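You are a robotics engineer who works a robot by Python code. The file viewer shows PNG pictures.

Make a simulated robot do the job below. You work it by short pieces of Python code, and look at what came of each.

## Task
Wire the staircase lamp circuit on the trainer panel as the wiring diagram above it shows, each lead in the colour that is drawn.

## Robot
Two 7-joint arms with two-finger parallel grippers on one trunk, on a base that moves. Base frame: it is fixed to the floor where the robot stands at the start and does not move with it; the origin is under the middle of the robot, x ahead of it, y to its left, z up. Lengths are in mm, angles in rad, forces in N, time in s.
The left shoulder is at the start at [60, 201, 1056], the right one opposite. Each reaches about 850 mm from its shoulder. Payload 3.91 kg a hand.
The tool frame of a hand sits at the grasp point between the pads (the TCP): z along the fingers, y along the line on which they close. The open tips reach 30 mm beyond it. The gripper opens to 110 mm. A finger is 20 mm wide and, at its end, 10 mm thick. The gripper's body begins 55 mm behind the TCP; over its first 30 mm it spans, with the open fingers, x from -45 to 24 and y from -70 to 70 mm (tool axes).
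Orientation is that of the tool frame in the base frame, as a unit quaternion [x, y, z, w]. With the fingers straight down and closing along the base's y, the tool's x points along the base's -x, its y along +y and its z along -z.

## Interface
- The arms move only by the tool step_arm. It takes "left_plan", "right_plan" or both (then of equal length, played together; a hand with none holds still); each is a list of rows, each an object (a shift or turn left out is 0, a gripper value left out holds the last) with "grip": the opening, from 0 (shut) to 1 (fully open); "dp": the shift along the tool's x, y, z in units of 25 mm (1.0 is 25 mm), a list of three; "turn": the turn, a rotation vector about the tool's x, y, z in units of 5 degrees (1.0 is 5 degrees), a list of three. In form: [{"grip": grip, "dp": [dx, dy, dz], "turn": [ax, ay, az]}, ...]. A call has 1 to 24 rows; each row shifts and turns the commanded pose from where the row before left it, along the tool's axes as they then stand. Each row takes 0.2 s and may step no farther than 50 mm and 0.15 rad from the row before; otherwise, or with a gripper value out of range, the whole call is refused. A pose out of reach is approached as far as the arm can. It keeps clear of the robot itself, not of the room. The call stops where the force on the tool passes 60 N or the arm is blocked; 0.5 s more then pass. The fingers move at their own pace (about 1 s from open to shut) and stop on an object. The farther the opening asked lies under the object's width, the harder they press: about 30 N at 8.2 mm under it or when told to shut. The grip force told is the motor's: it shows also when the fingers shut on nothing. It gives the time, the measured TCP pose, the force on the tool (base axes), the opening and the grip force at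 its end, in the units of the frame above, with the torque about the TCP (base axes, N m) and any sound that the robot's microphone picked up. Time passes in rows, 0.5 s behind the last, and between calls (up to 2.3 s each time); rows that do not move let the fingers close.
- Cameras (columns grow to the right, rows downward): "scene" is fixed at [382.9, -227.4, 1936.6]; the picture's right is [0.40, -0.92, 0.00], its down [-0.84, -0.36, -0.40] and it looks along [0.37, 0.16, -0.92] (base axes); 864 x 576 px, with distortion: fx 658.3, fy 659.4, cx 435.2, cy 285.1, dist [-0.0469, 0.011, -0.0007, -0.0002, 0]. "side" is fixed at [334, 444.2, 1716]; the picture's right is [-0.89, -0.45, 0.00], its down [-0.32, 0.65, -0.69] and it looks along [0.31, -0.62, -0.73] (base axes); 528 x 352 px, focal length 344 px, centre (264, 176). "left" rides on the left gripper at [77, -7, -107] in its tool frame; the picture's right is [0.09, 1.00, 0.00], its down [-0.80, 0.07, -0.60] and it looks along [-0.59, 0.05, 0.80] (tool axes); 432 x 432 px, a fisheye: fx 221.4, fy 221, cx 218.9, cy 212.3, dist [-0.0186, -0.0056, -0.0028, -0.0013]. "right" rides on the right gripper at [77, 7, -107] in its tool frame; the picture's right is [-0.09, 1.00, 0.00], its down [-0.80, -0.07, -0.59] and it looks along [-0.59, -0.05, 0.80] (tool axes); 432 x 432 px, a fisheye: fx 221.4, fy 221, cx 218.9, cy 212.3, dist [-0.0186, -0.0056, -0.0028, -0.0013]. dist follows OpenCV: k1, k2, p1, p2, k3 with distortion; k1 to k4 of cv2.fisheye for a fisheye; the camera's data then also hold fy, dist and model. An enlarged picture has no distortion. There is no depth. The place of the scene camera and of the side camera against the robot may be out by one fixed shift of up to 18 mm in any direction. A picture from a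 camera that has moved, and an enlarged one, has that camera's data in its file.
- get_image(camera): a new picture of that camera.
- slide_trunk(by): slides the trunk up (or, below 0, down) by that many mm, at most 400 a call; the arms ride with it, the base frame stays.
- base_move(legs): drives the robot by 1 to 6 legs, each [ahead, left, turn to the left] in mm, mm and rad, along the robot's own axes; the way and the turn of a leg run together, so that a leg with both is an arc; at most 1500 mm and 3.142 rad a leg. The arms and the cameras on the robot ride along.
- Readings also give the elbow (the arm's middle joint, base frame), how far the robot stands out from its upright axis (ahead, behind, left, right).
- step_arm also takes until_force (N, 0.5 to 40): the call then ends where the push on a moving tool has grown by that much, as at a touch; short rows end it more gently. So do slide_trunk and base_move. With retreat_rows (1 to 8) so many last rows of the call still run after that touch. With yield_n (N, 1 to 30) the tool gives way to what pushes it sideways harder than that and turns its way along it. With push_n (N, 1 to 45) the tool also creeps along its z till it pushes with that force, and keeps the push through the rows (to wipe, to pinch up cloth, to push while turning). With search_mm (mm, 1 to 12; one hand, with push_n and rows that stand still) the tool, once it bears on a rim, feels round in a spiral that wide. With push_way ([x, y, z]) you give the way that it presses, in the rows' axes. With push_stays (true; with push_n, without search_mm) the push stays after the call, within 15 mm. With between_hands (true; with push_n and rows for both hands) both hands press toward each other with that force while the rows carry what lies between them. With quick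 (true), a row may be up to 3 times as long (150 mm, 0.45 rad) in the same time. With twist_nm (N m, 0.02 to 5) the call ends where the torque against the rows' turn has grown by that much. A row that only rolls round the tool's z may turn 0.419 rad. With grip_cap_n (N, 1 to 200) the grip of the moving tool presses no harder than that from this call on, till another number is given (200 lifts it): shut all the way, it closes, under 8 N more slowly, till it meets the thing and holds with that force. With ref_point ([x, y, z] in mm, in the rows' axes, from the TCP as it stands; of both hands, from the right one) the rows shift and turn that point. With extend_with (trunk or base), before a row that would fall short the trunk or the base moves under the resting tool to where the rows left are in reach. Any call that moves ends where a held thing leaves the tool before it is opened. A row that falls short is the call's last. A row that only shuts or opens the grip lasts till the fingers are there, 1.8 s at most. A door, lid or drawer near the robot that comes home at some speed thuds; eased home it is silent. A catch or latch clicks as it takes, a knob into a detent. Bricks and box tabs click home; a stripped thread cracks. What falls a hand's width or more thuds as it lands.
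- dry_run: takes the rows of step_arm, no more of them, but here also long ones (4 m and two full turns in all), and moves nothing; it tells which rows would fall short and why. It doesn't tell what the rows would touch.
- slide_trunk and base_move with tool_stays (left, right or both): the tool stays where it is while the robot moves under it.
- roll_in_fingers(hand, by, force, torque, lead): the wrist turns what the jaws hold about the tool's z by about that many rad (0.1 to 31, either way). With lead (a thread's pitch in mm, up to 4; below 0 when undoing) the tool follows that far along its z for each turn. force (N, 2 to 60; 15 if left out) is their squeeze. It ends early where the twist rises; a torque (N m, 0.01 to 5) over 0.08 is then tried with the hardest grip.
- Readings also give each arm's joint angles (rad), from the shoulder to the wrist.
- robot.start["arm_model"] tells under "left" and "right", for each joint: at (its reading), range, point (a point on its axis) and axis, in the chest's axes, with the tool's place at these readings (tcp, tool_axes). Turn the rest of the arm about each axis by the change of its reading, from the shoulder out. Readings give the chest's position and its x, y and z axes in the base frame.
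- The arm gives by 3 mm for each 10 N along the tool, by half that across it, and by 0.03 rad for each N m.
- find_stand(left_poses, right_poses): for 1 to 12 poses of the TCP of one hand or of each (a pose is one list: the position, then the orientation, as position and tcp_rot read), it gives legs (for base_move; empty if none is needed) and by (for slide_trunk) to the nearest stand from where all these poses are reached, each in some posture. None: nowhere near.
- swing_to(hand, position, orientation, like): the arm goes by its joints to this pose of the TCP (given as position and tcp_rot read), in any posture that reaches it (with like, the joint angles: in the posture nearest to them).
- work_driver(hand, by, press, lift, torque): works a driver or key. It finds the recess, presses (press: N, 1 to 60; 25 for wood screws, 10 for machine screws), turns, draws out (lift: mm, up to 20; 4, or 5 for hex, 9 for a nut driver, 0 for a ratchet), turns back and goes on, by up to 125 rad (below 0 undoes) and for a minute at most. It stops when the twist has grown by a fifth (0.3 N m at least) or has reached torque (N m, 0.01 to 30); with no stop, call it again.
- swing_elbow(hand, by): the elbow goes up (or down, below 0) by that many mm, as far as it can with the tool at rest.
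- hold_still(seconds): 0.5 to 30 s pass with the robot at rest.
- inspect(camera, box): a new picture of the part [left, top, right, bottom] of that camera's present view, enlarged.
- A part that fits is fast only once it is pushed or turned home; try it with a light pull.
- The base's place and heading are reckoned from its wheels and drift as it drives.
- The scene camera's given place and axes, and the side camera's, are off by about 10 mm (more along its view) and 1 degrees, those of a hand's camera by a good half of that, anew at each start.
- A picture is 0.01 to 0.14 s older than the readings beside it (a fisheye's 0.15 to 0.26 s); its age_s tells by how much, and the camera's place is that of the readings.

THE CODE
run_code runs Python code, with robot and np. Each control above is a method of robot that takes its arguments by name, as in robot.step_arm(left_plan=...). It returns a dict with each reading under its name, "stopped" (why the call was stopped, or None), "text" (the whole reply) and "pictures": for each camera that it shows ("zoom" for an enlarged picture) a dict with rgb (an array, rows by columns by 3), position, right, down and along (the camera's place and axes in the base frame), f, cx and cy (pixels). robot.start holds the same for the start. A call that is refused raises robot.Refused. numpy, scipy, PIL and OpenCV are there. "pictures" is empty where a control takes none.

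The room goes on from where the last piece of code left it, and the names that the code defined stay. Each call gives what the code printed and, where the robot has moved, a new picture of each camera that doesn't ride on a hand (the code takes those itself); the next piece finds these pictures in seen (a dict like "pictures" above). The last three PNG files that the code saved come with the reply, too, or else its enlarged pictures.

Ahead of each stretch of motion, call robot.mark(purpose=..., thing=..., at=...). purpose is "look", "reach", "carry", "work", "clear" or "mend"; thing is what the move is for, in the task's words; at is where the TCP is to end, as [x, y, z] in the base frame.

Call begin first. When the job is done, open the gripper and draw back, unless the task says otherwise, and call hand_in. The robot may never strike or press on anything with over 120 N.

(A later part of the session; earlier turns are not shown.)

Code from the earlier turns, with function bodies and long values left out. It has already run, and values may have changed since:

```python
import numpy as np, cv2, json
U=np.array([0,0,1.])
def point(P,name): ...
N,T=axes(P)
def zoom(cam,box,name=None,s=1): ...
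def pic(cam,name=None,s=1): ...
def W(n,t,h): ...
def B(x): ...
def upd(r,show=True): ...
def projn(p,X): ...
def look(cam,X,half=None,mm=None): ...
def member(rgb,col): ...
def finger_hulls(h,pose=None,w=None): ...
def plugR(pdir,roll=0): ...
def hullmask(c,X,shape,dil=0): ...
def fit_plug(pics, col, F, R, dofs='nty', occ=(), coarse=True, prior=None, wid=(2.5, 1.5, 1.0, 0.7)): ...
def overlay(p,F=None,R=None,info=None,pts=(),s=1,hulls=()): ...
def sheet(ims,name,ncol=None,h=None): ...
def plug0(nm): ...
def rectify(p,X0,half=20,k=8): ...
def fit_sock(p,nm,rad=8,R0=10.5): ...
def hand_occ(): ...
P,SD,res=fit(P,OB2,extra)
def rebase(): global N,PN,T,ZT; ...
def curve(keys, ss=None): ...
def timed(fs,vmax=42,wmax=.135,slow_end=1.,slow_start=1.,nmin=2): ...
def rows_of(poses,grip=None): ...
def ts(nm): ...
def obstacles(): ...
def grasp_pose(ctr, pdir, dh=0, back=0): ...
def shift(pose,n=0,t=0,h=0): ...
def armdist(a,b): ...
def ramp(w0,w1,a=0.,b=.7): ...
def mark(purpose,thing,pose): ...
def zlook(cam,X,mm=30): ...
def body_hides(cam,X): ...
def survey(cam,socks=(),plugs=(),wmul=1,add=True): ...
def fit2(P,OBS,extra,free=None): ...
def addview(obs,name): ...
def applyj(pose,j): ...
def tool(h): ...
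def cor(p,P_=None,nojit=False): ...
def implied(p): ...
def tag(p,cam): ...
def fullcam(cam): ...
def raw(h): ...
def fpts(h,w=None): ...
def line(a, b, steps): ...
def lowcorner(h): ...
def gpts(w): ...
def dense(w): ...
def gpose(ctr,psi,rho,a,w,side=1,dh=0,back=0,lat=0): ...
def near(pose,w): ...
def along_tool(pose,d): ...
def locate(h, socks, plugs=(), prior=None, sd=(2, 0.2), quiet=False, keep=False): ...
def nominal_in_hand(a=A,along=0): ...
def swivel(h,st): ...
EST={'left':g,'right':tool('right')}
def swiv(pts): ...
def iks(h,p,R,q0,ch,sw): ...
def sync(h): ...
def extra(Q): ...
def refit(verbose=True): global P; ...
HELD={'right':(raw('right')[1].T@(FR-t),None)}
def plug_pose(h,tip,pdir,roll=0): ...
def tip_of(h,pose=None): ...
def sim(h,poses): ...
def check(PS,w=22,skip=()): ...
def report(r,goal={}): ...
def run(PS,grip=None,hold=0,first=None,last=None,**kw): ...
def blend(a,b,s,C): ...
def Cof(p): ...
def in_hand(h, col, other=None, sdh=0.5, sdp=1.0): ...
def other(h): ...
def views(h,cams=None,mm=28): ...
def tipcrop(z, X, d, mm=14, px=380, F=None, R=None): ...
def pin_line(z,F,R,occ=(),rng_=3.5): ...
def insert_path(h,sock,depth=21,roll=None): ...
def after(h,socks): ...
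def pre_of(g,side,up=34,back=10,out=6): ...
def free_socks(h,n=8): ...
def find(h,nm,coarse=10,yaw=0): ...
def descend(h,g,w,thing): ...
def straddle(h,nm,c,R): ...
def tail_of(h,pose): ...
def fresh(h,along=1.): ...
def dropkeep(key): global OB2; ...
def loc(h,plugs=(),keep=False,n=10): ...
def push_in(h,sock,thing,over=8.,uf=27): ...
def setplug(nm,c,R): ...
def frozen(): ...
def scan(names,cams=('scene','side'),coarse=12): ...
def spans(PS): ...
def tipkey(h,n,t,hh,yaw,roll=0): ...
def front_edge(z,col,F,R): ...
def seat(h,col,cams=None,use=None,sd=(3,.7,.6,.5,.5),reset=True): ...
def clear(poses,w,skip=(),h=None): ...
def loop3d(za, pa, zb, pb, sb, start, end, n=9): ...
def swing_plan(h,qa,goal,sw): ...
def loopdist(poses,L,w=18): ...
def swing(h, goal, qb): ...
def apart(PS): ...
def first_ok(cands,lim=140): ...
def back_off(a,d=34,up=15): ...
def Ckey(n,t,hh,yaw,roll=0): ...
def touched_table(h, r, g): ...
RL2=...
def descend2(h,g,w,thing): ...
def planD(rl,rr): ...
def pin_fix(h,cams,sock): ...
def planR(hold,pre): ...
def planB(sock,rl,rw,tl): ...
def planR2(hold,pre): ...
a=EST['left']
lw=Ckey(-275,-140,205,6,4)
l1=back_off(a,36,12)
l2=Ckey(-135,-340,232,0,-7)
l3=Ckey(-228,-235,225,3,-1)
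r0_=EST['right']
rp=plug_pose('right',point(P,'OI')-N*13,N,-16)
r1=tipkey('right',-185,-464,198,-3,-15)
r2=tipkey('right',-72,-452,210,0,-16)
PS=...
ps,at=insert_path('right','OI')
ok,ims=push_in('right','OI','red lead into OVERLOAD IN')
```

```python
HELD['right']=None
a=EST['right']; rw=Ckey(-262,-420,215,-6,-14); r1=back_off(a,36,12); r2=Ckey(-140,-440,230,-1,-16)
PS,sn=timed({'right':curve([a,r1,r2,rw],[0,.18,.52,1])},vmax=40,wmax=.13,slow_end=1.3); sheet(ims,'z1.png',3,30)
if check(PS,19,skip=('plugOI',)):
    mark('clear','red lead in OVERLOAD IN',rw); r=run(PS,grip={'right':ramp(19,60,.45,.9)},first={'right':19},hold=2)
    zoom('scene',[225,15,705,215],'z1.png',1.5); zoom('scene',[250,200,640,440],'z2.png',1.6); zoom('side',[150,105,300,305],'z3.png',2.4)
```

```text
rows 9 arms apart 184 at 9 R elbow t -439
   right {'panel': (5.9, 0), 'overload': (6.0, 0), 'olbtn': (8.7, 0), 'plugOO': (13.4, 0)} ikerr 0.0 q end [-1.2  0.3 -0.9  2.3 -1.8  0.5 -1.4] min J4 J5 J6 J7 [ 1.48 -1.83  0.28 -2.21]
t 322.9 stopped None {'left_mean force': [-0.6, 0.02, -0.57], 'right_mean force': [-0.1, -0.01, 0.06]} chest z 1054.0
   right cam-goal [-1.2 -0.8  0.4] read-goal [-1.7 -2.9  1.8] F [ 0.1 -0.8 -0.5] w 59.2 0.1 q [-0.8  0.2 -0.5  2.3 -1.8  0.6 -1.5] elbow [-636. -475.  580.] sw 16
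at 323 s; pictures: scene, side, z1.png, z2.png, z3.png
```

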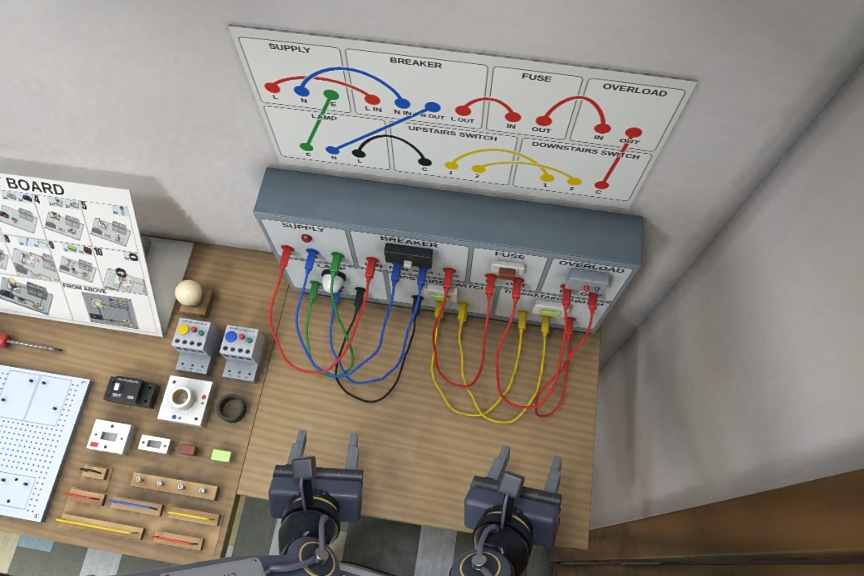

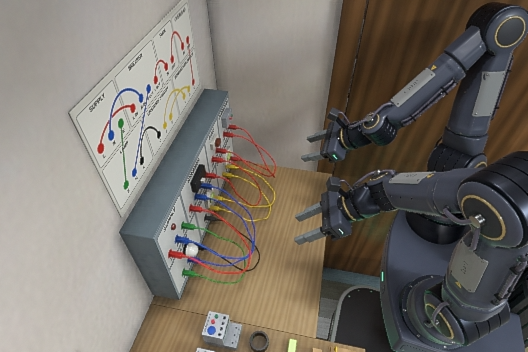

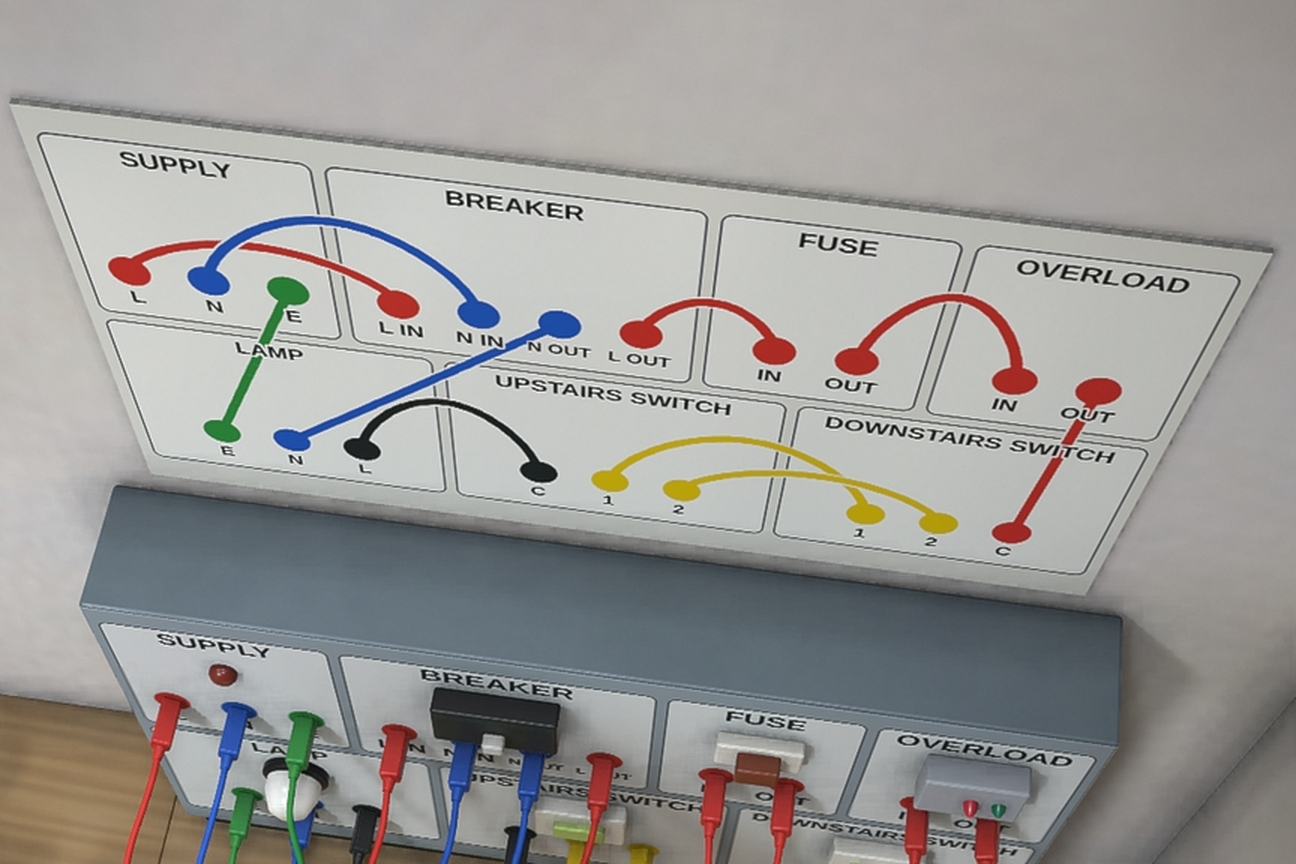

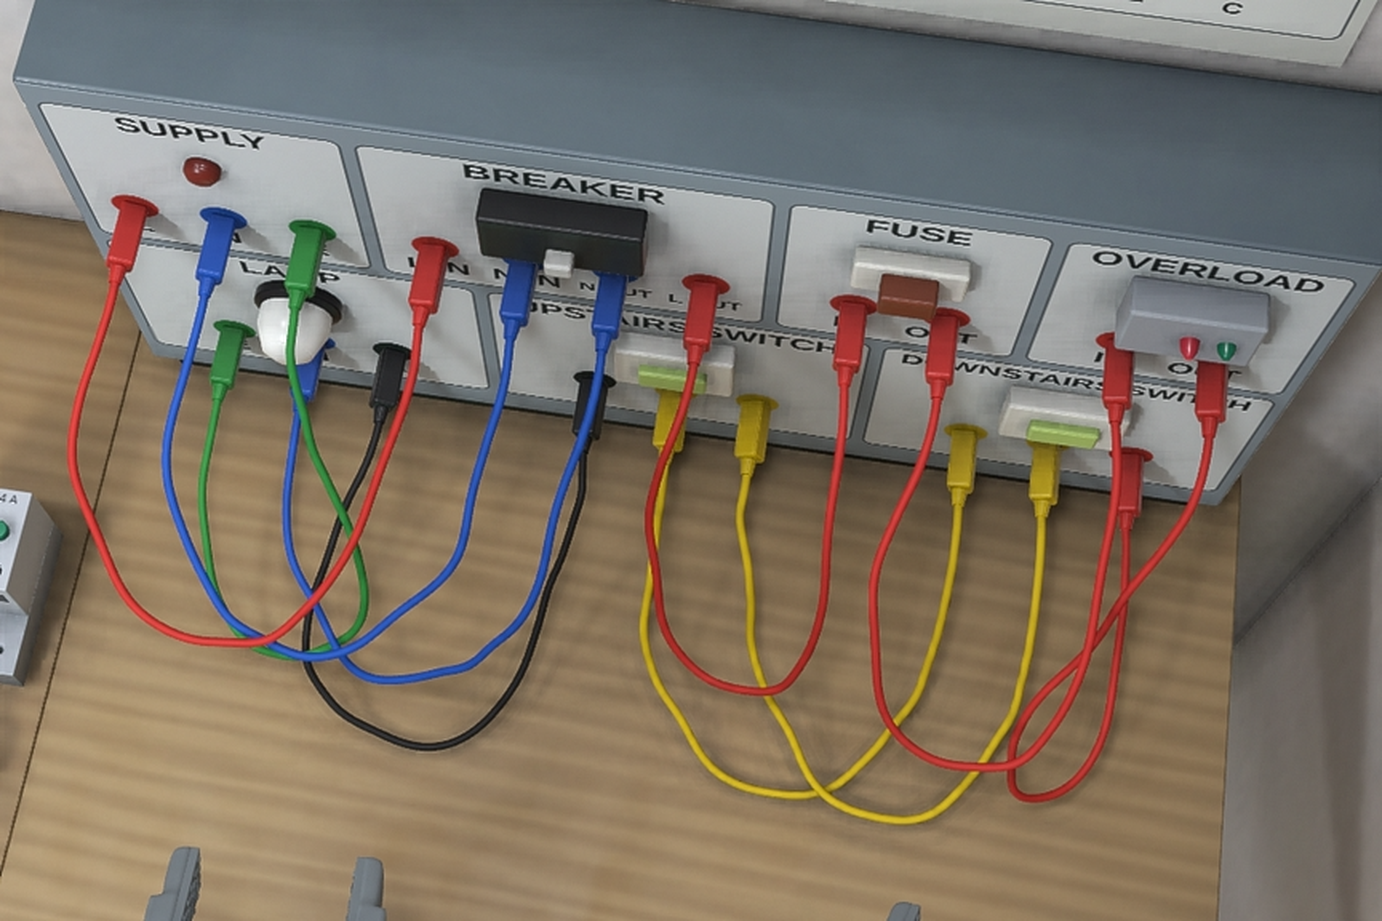

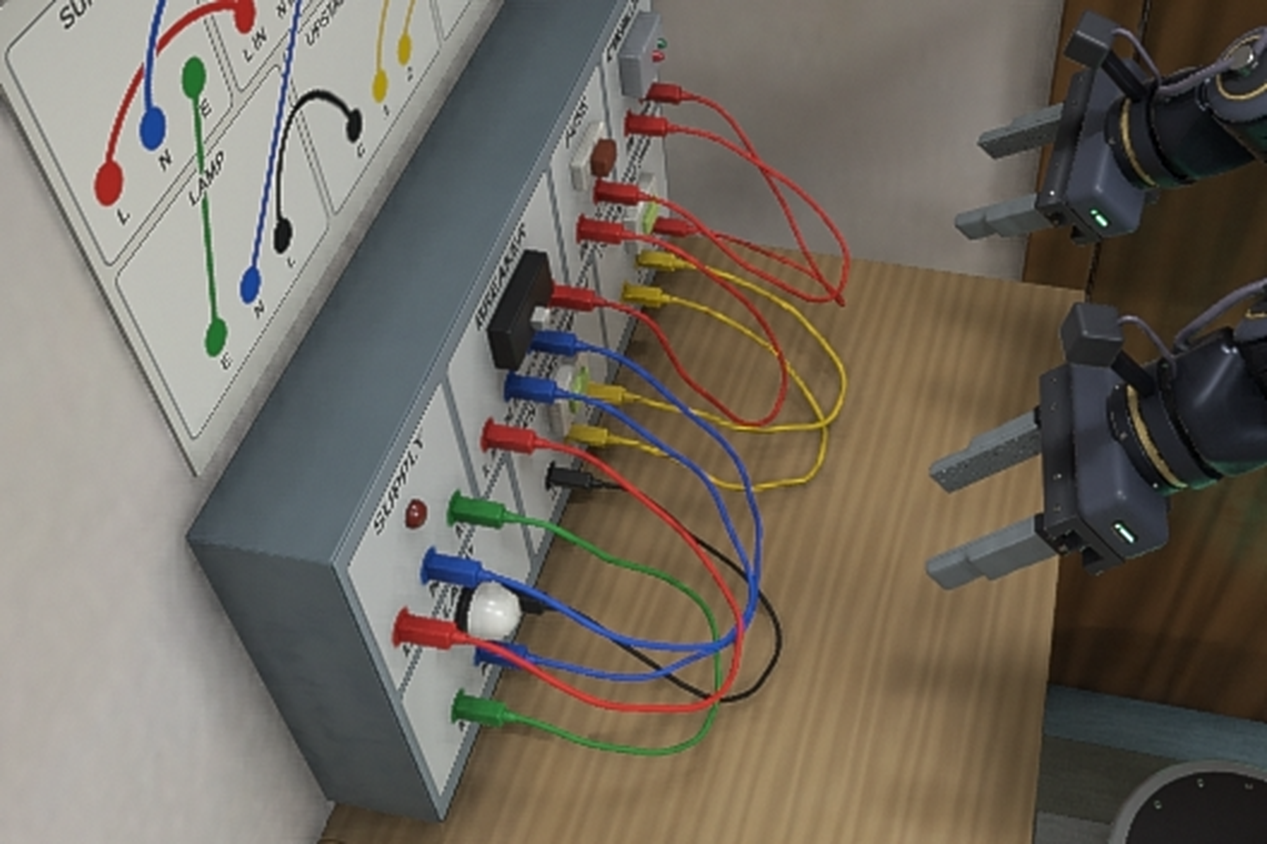

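```python
order=['SL','SN','SE','BLI','BNI','BNO','BLO','FI','FO','OI','OO','LE','LN','LL','UC','U1','U2','D1','D2','DC']
out={}
for cam in ('side','scene'):
    ims=[]
    for s in order:
        S=point(P,s); z=look(cam,S-N*16,mm=22); c_=cor(z); k=c_['f']/np.linalg.norm(S-c_['position'])
        im=overlay(z,pts=[S-N*30.5+U*6+T*6,S-N*30.5+U*6-T*6]); u,v=projn(c_,S-N*16); hw=int(27*k)
        im=np.pad(im,((400,400),(400,400),(0,0))); im=cv2.resize(im[int(v)+400-hw:int(v)+400+hw,int(u)+400-hw:int(u)+400+hw],(210,210),interpolation=cv2.INTER_AREA).copy()
        cv2.putText(im,s,(4,18),cv2.FONT_HERSHEY_SIMPLEX,.6,(0,255,255),2); ims.append(im)
    sheet(ims,'z1.png' if cam=='side' else 'z2.png',7)
s0=robot.start['pictures']['scene']['rgb']; s1=robot.get_image(camera='scene')['pictures']['scene']['rgb']
sheet([s0[150:576,0:660],s1[150:576,0:660]],'z3.png',2)
```

```text
at 323 s; pictures: z1.png, z2.png, z3.png
```

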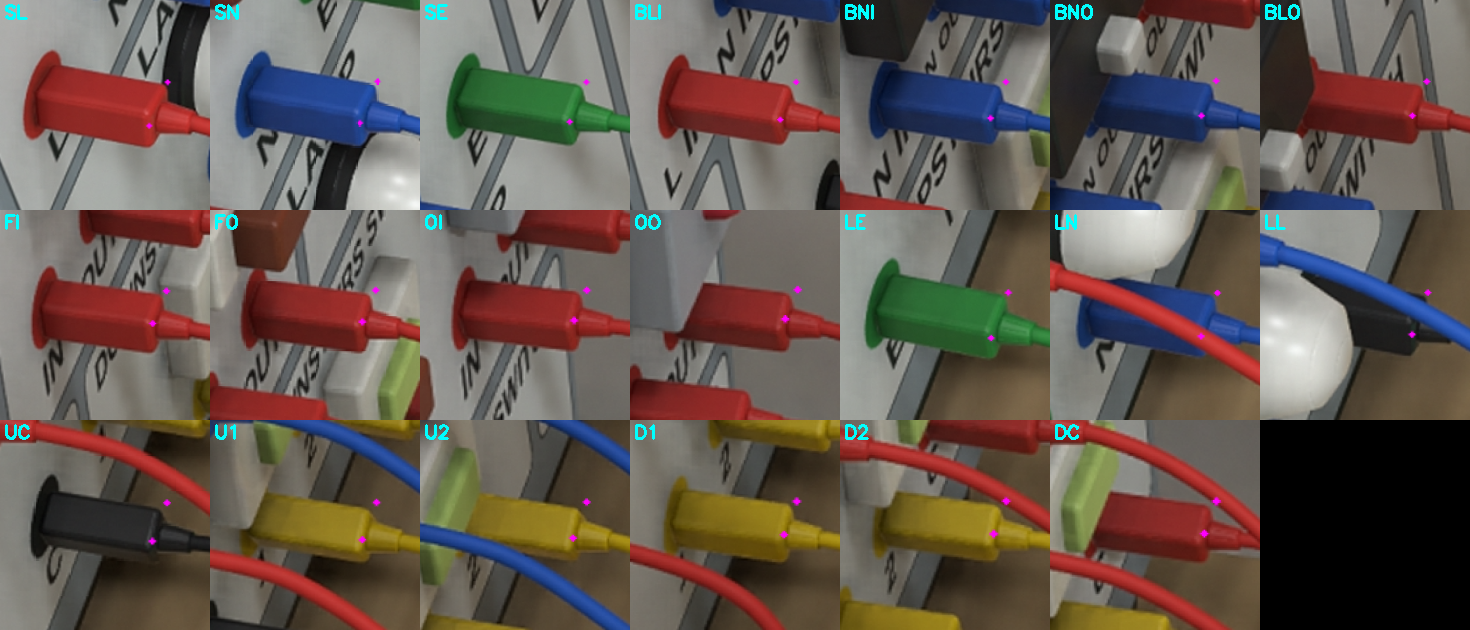

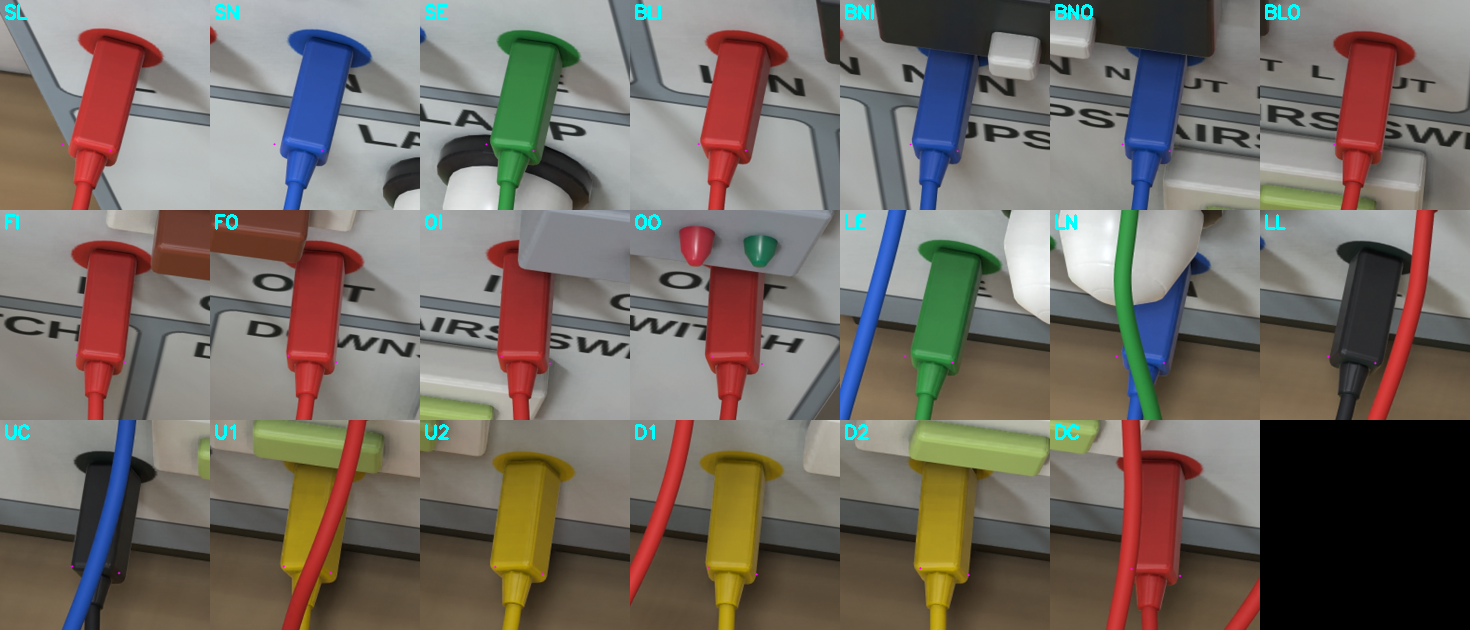

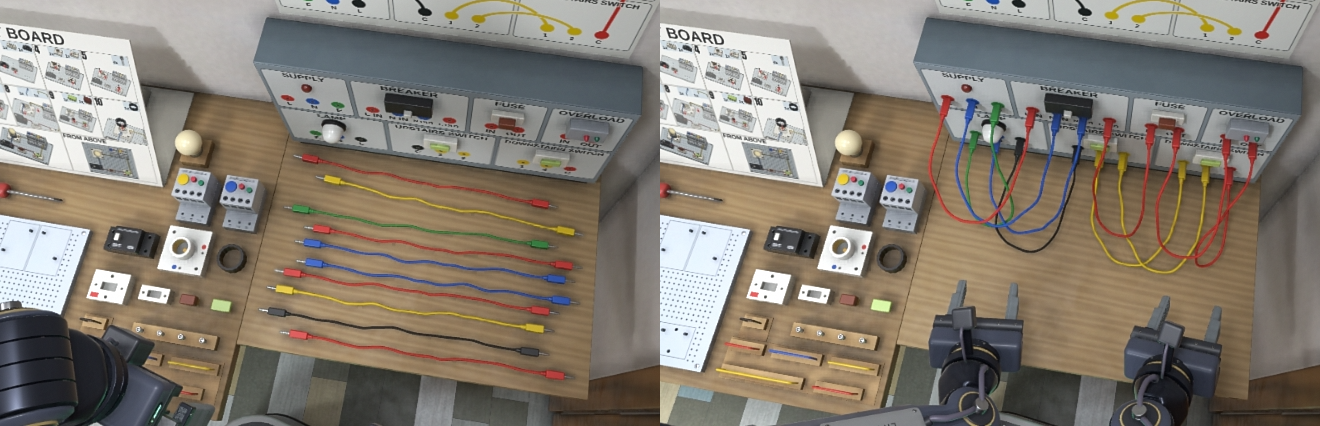

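Request:
hand_in()

```text
Handed in.
```

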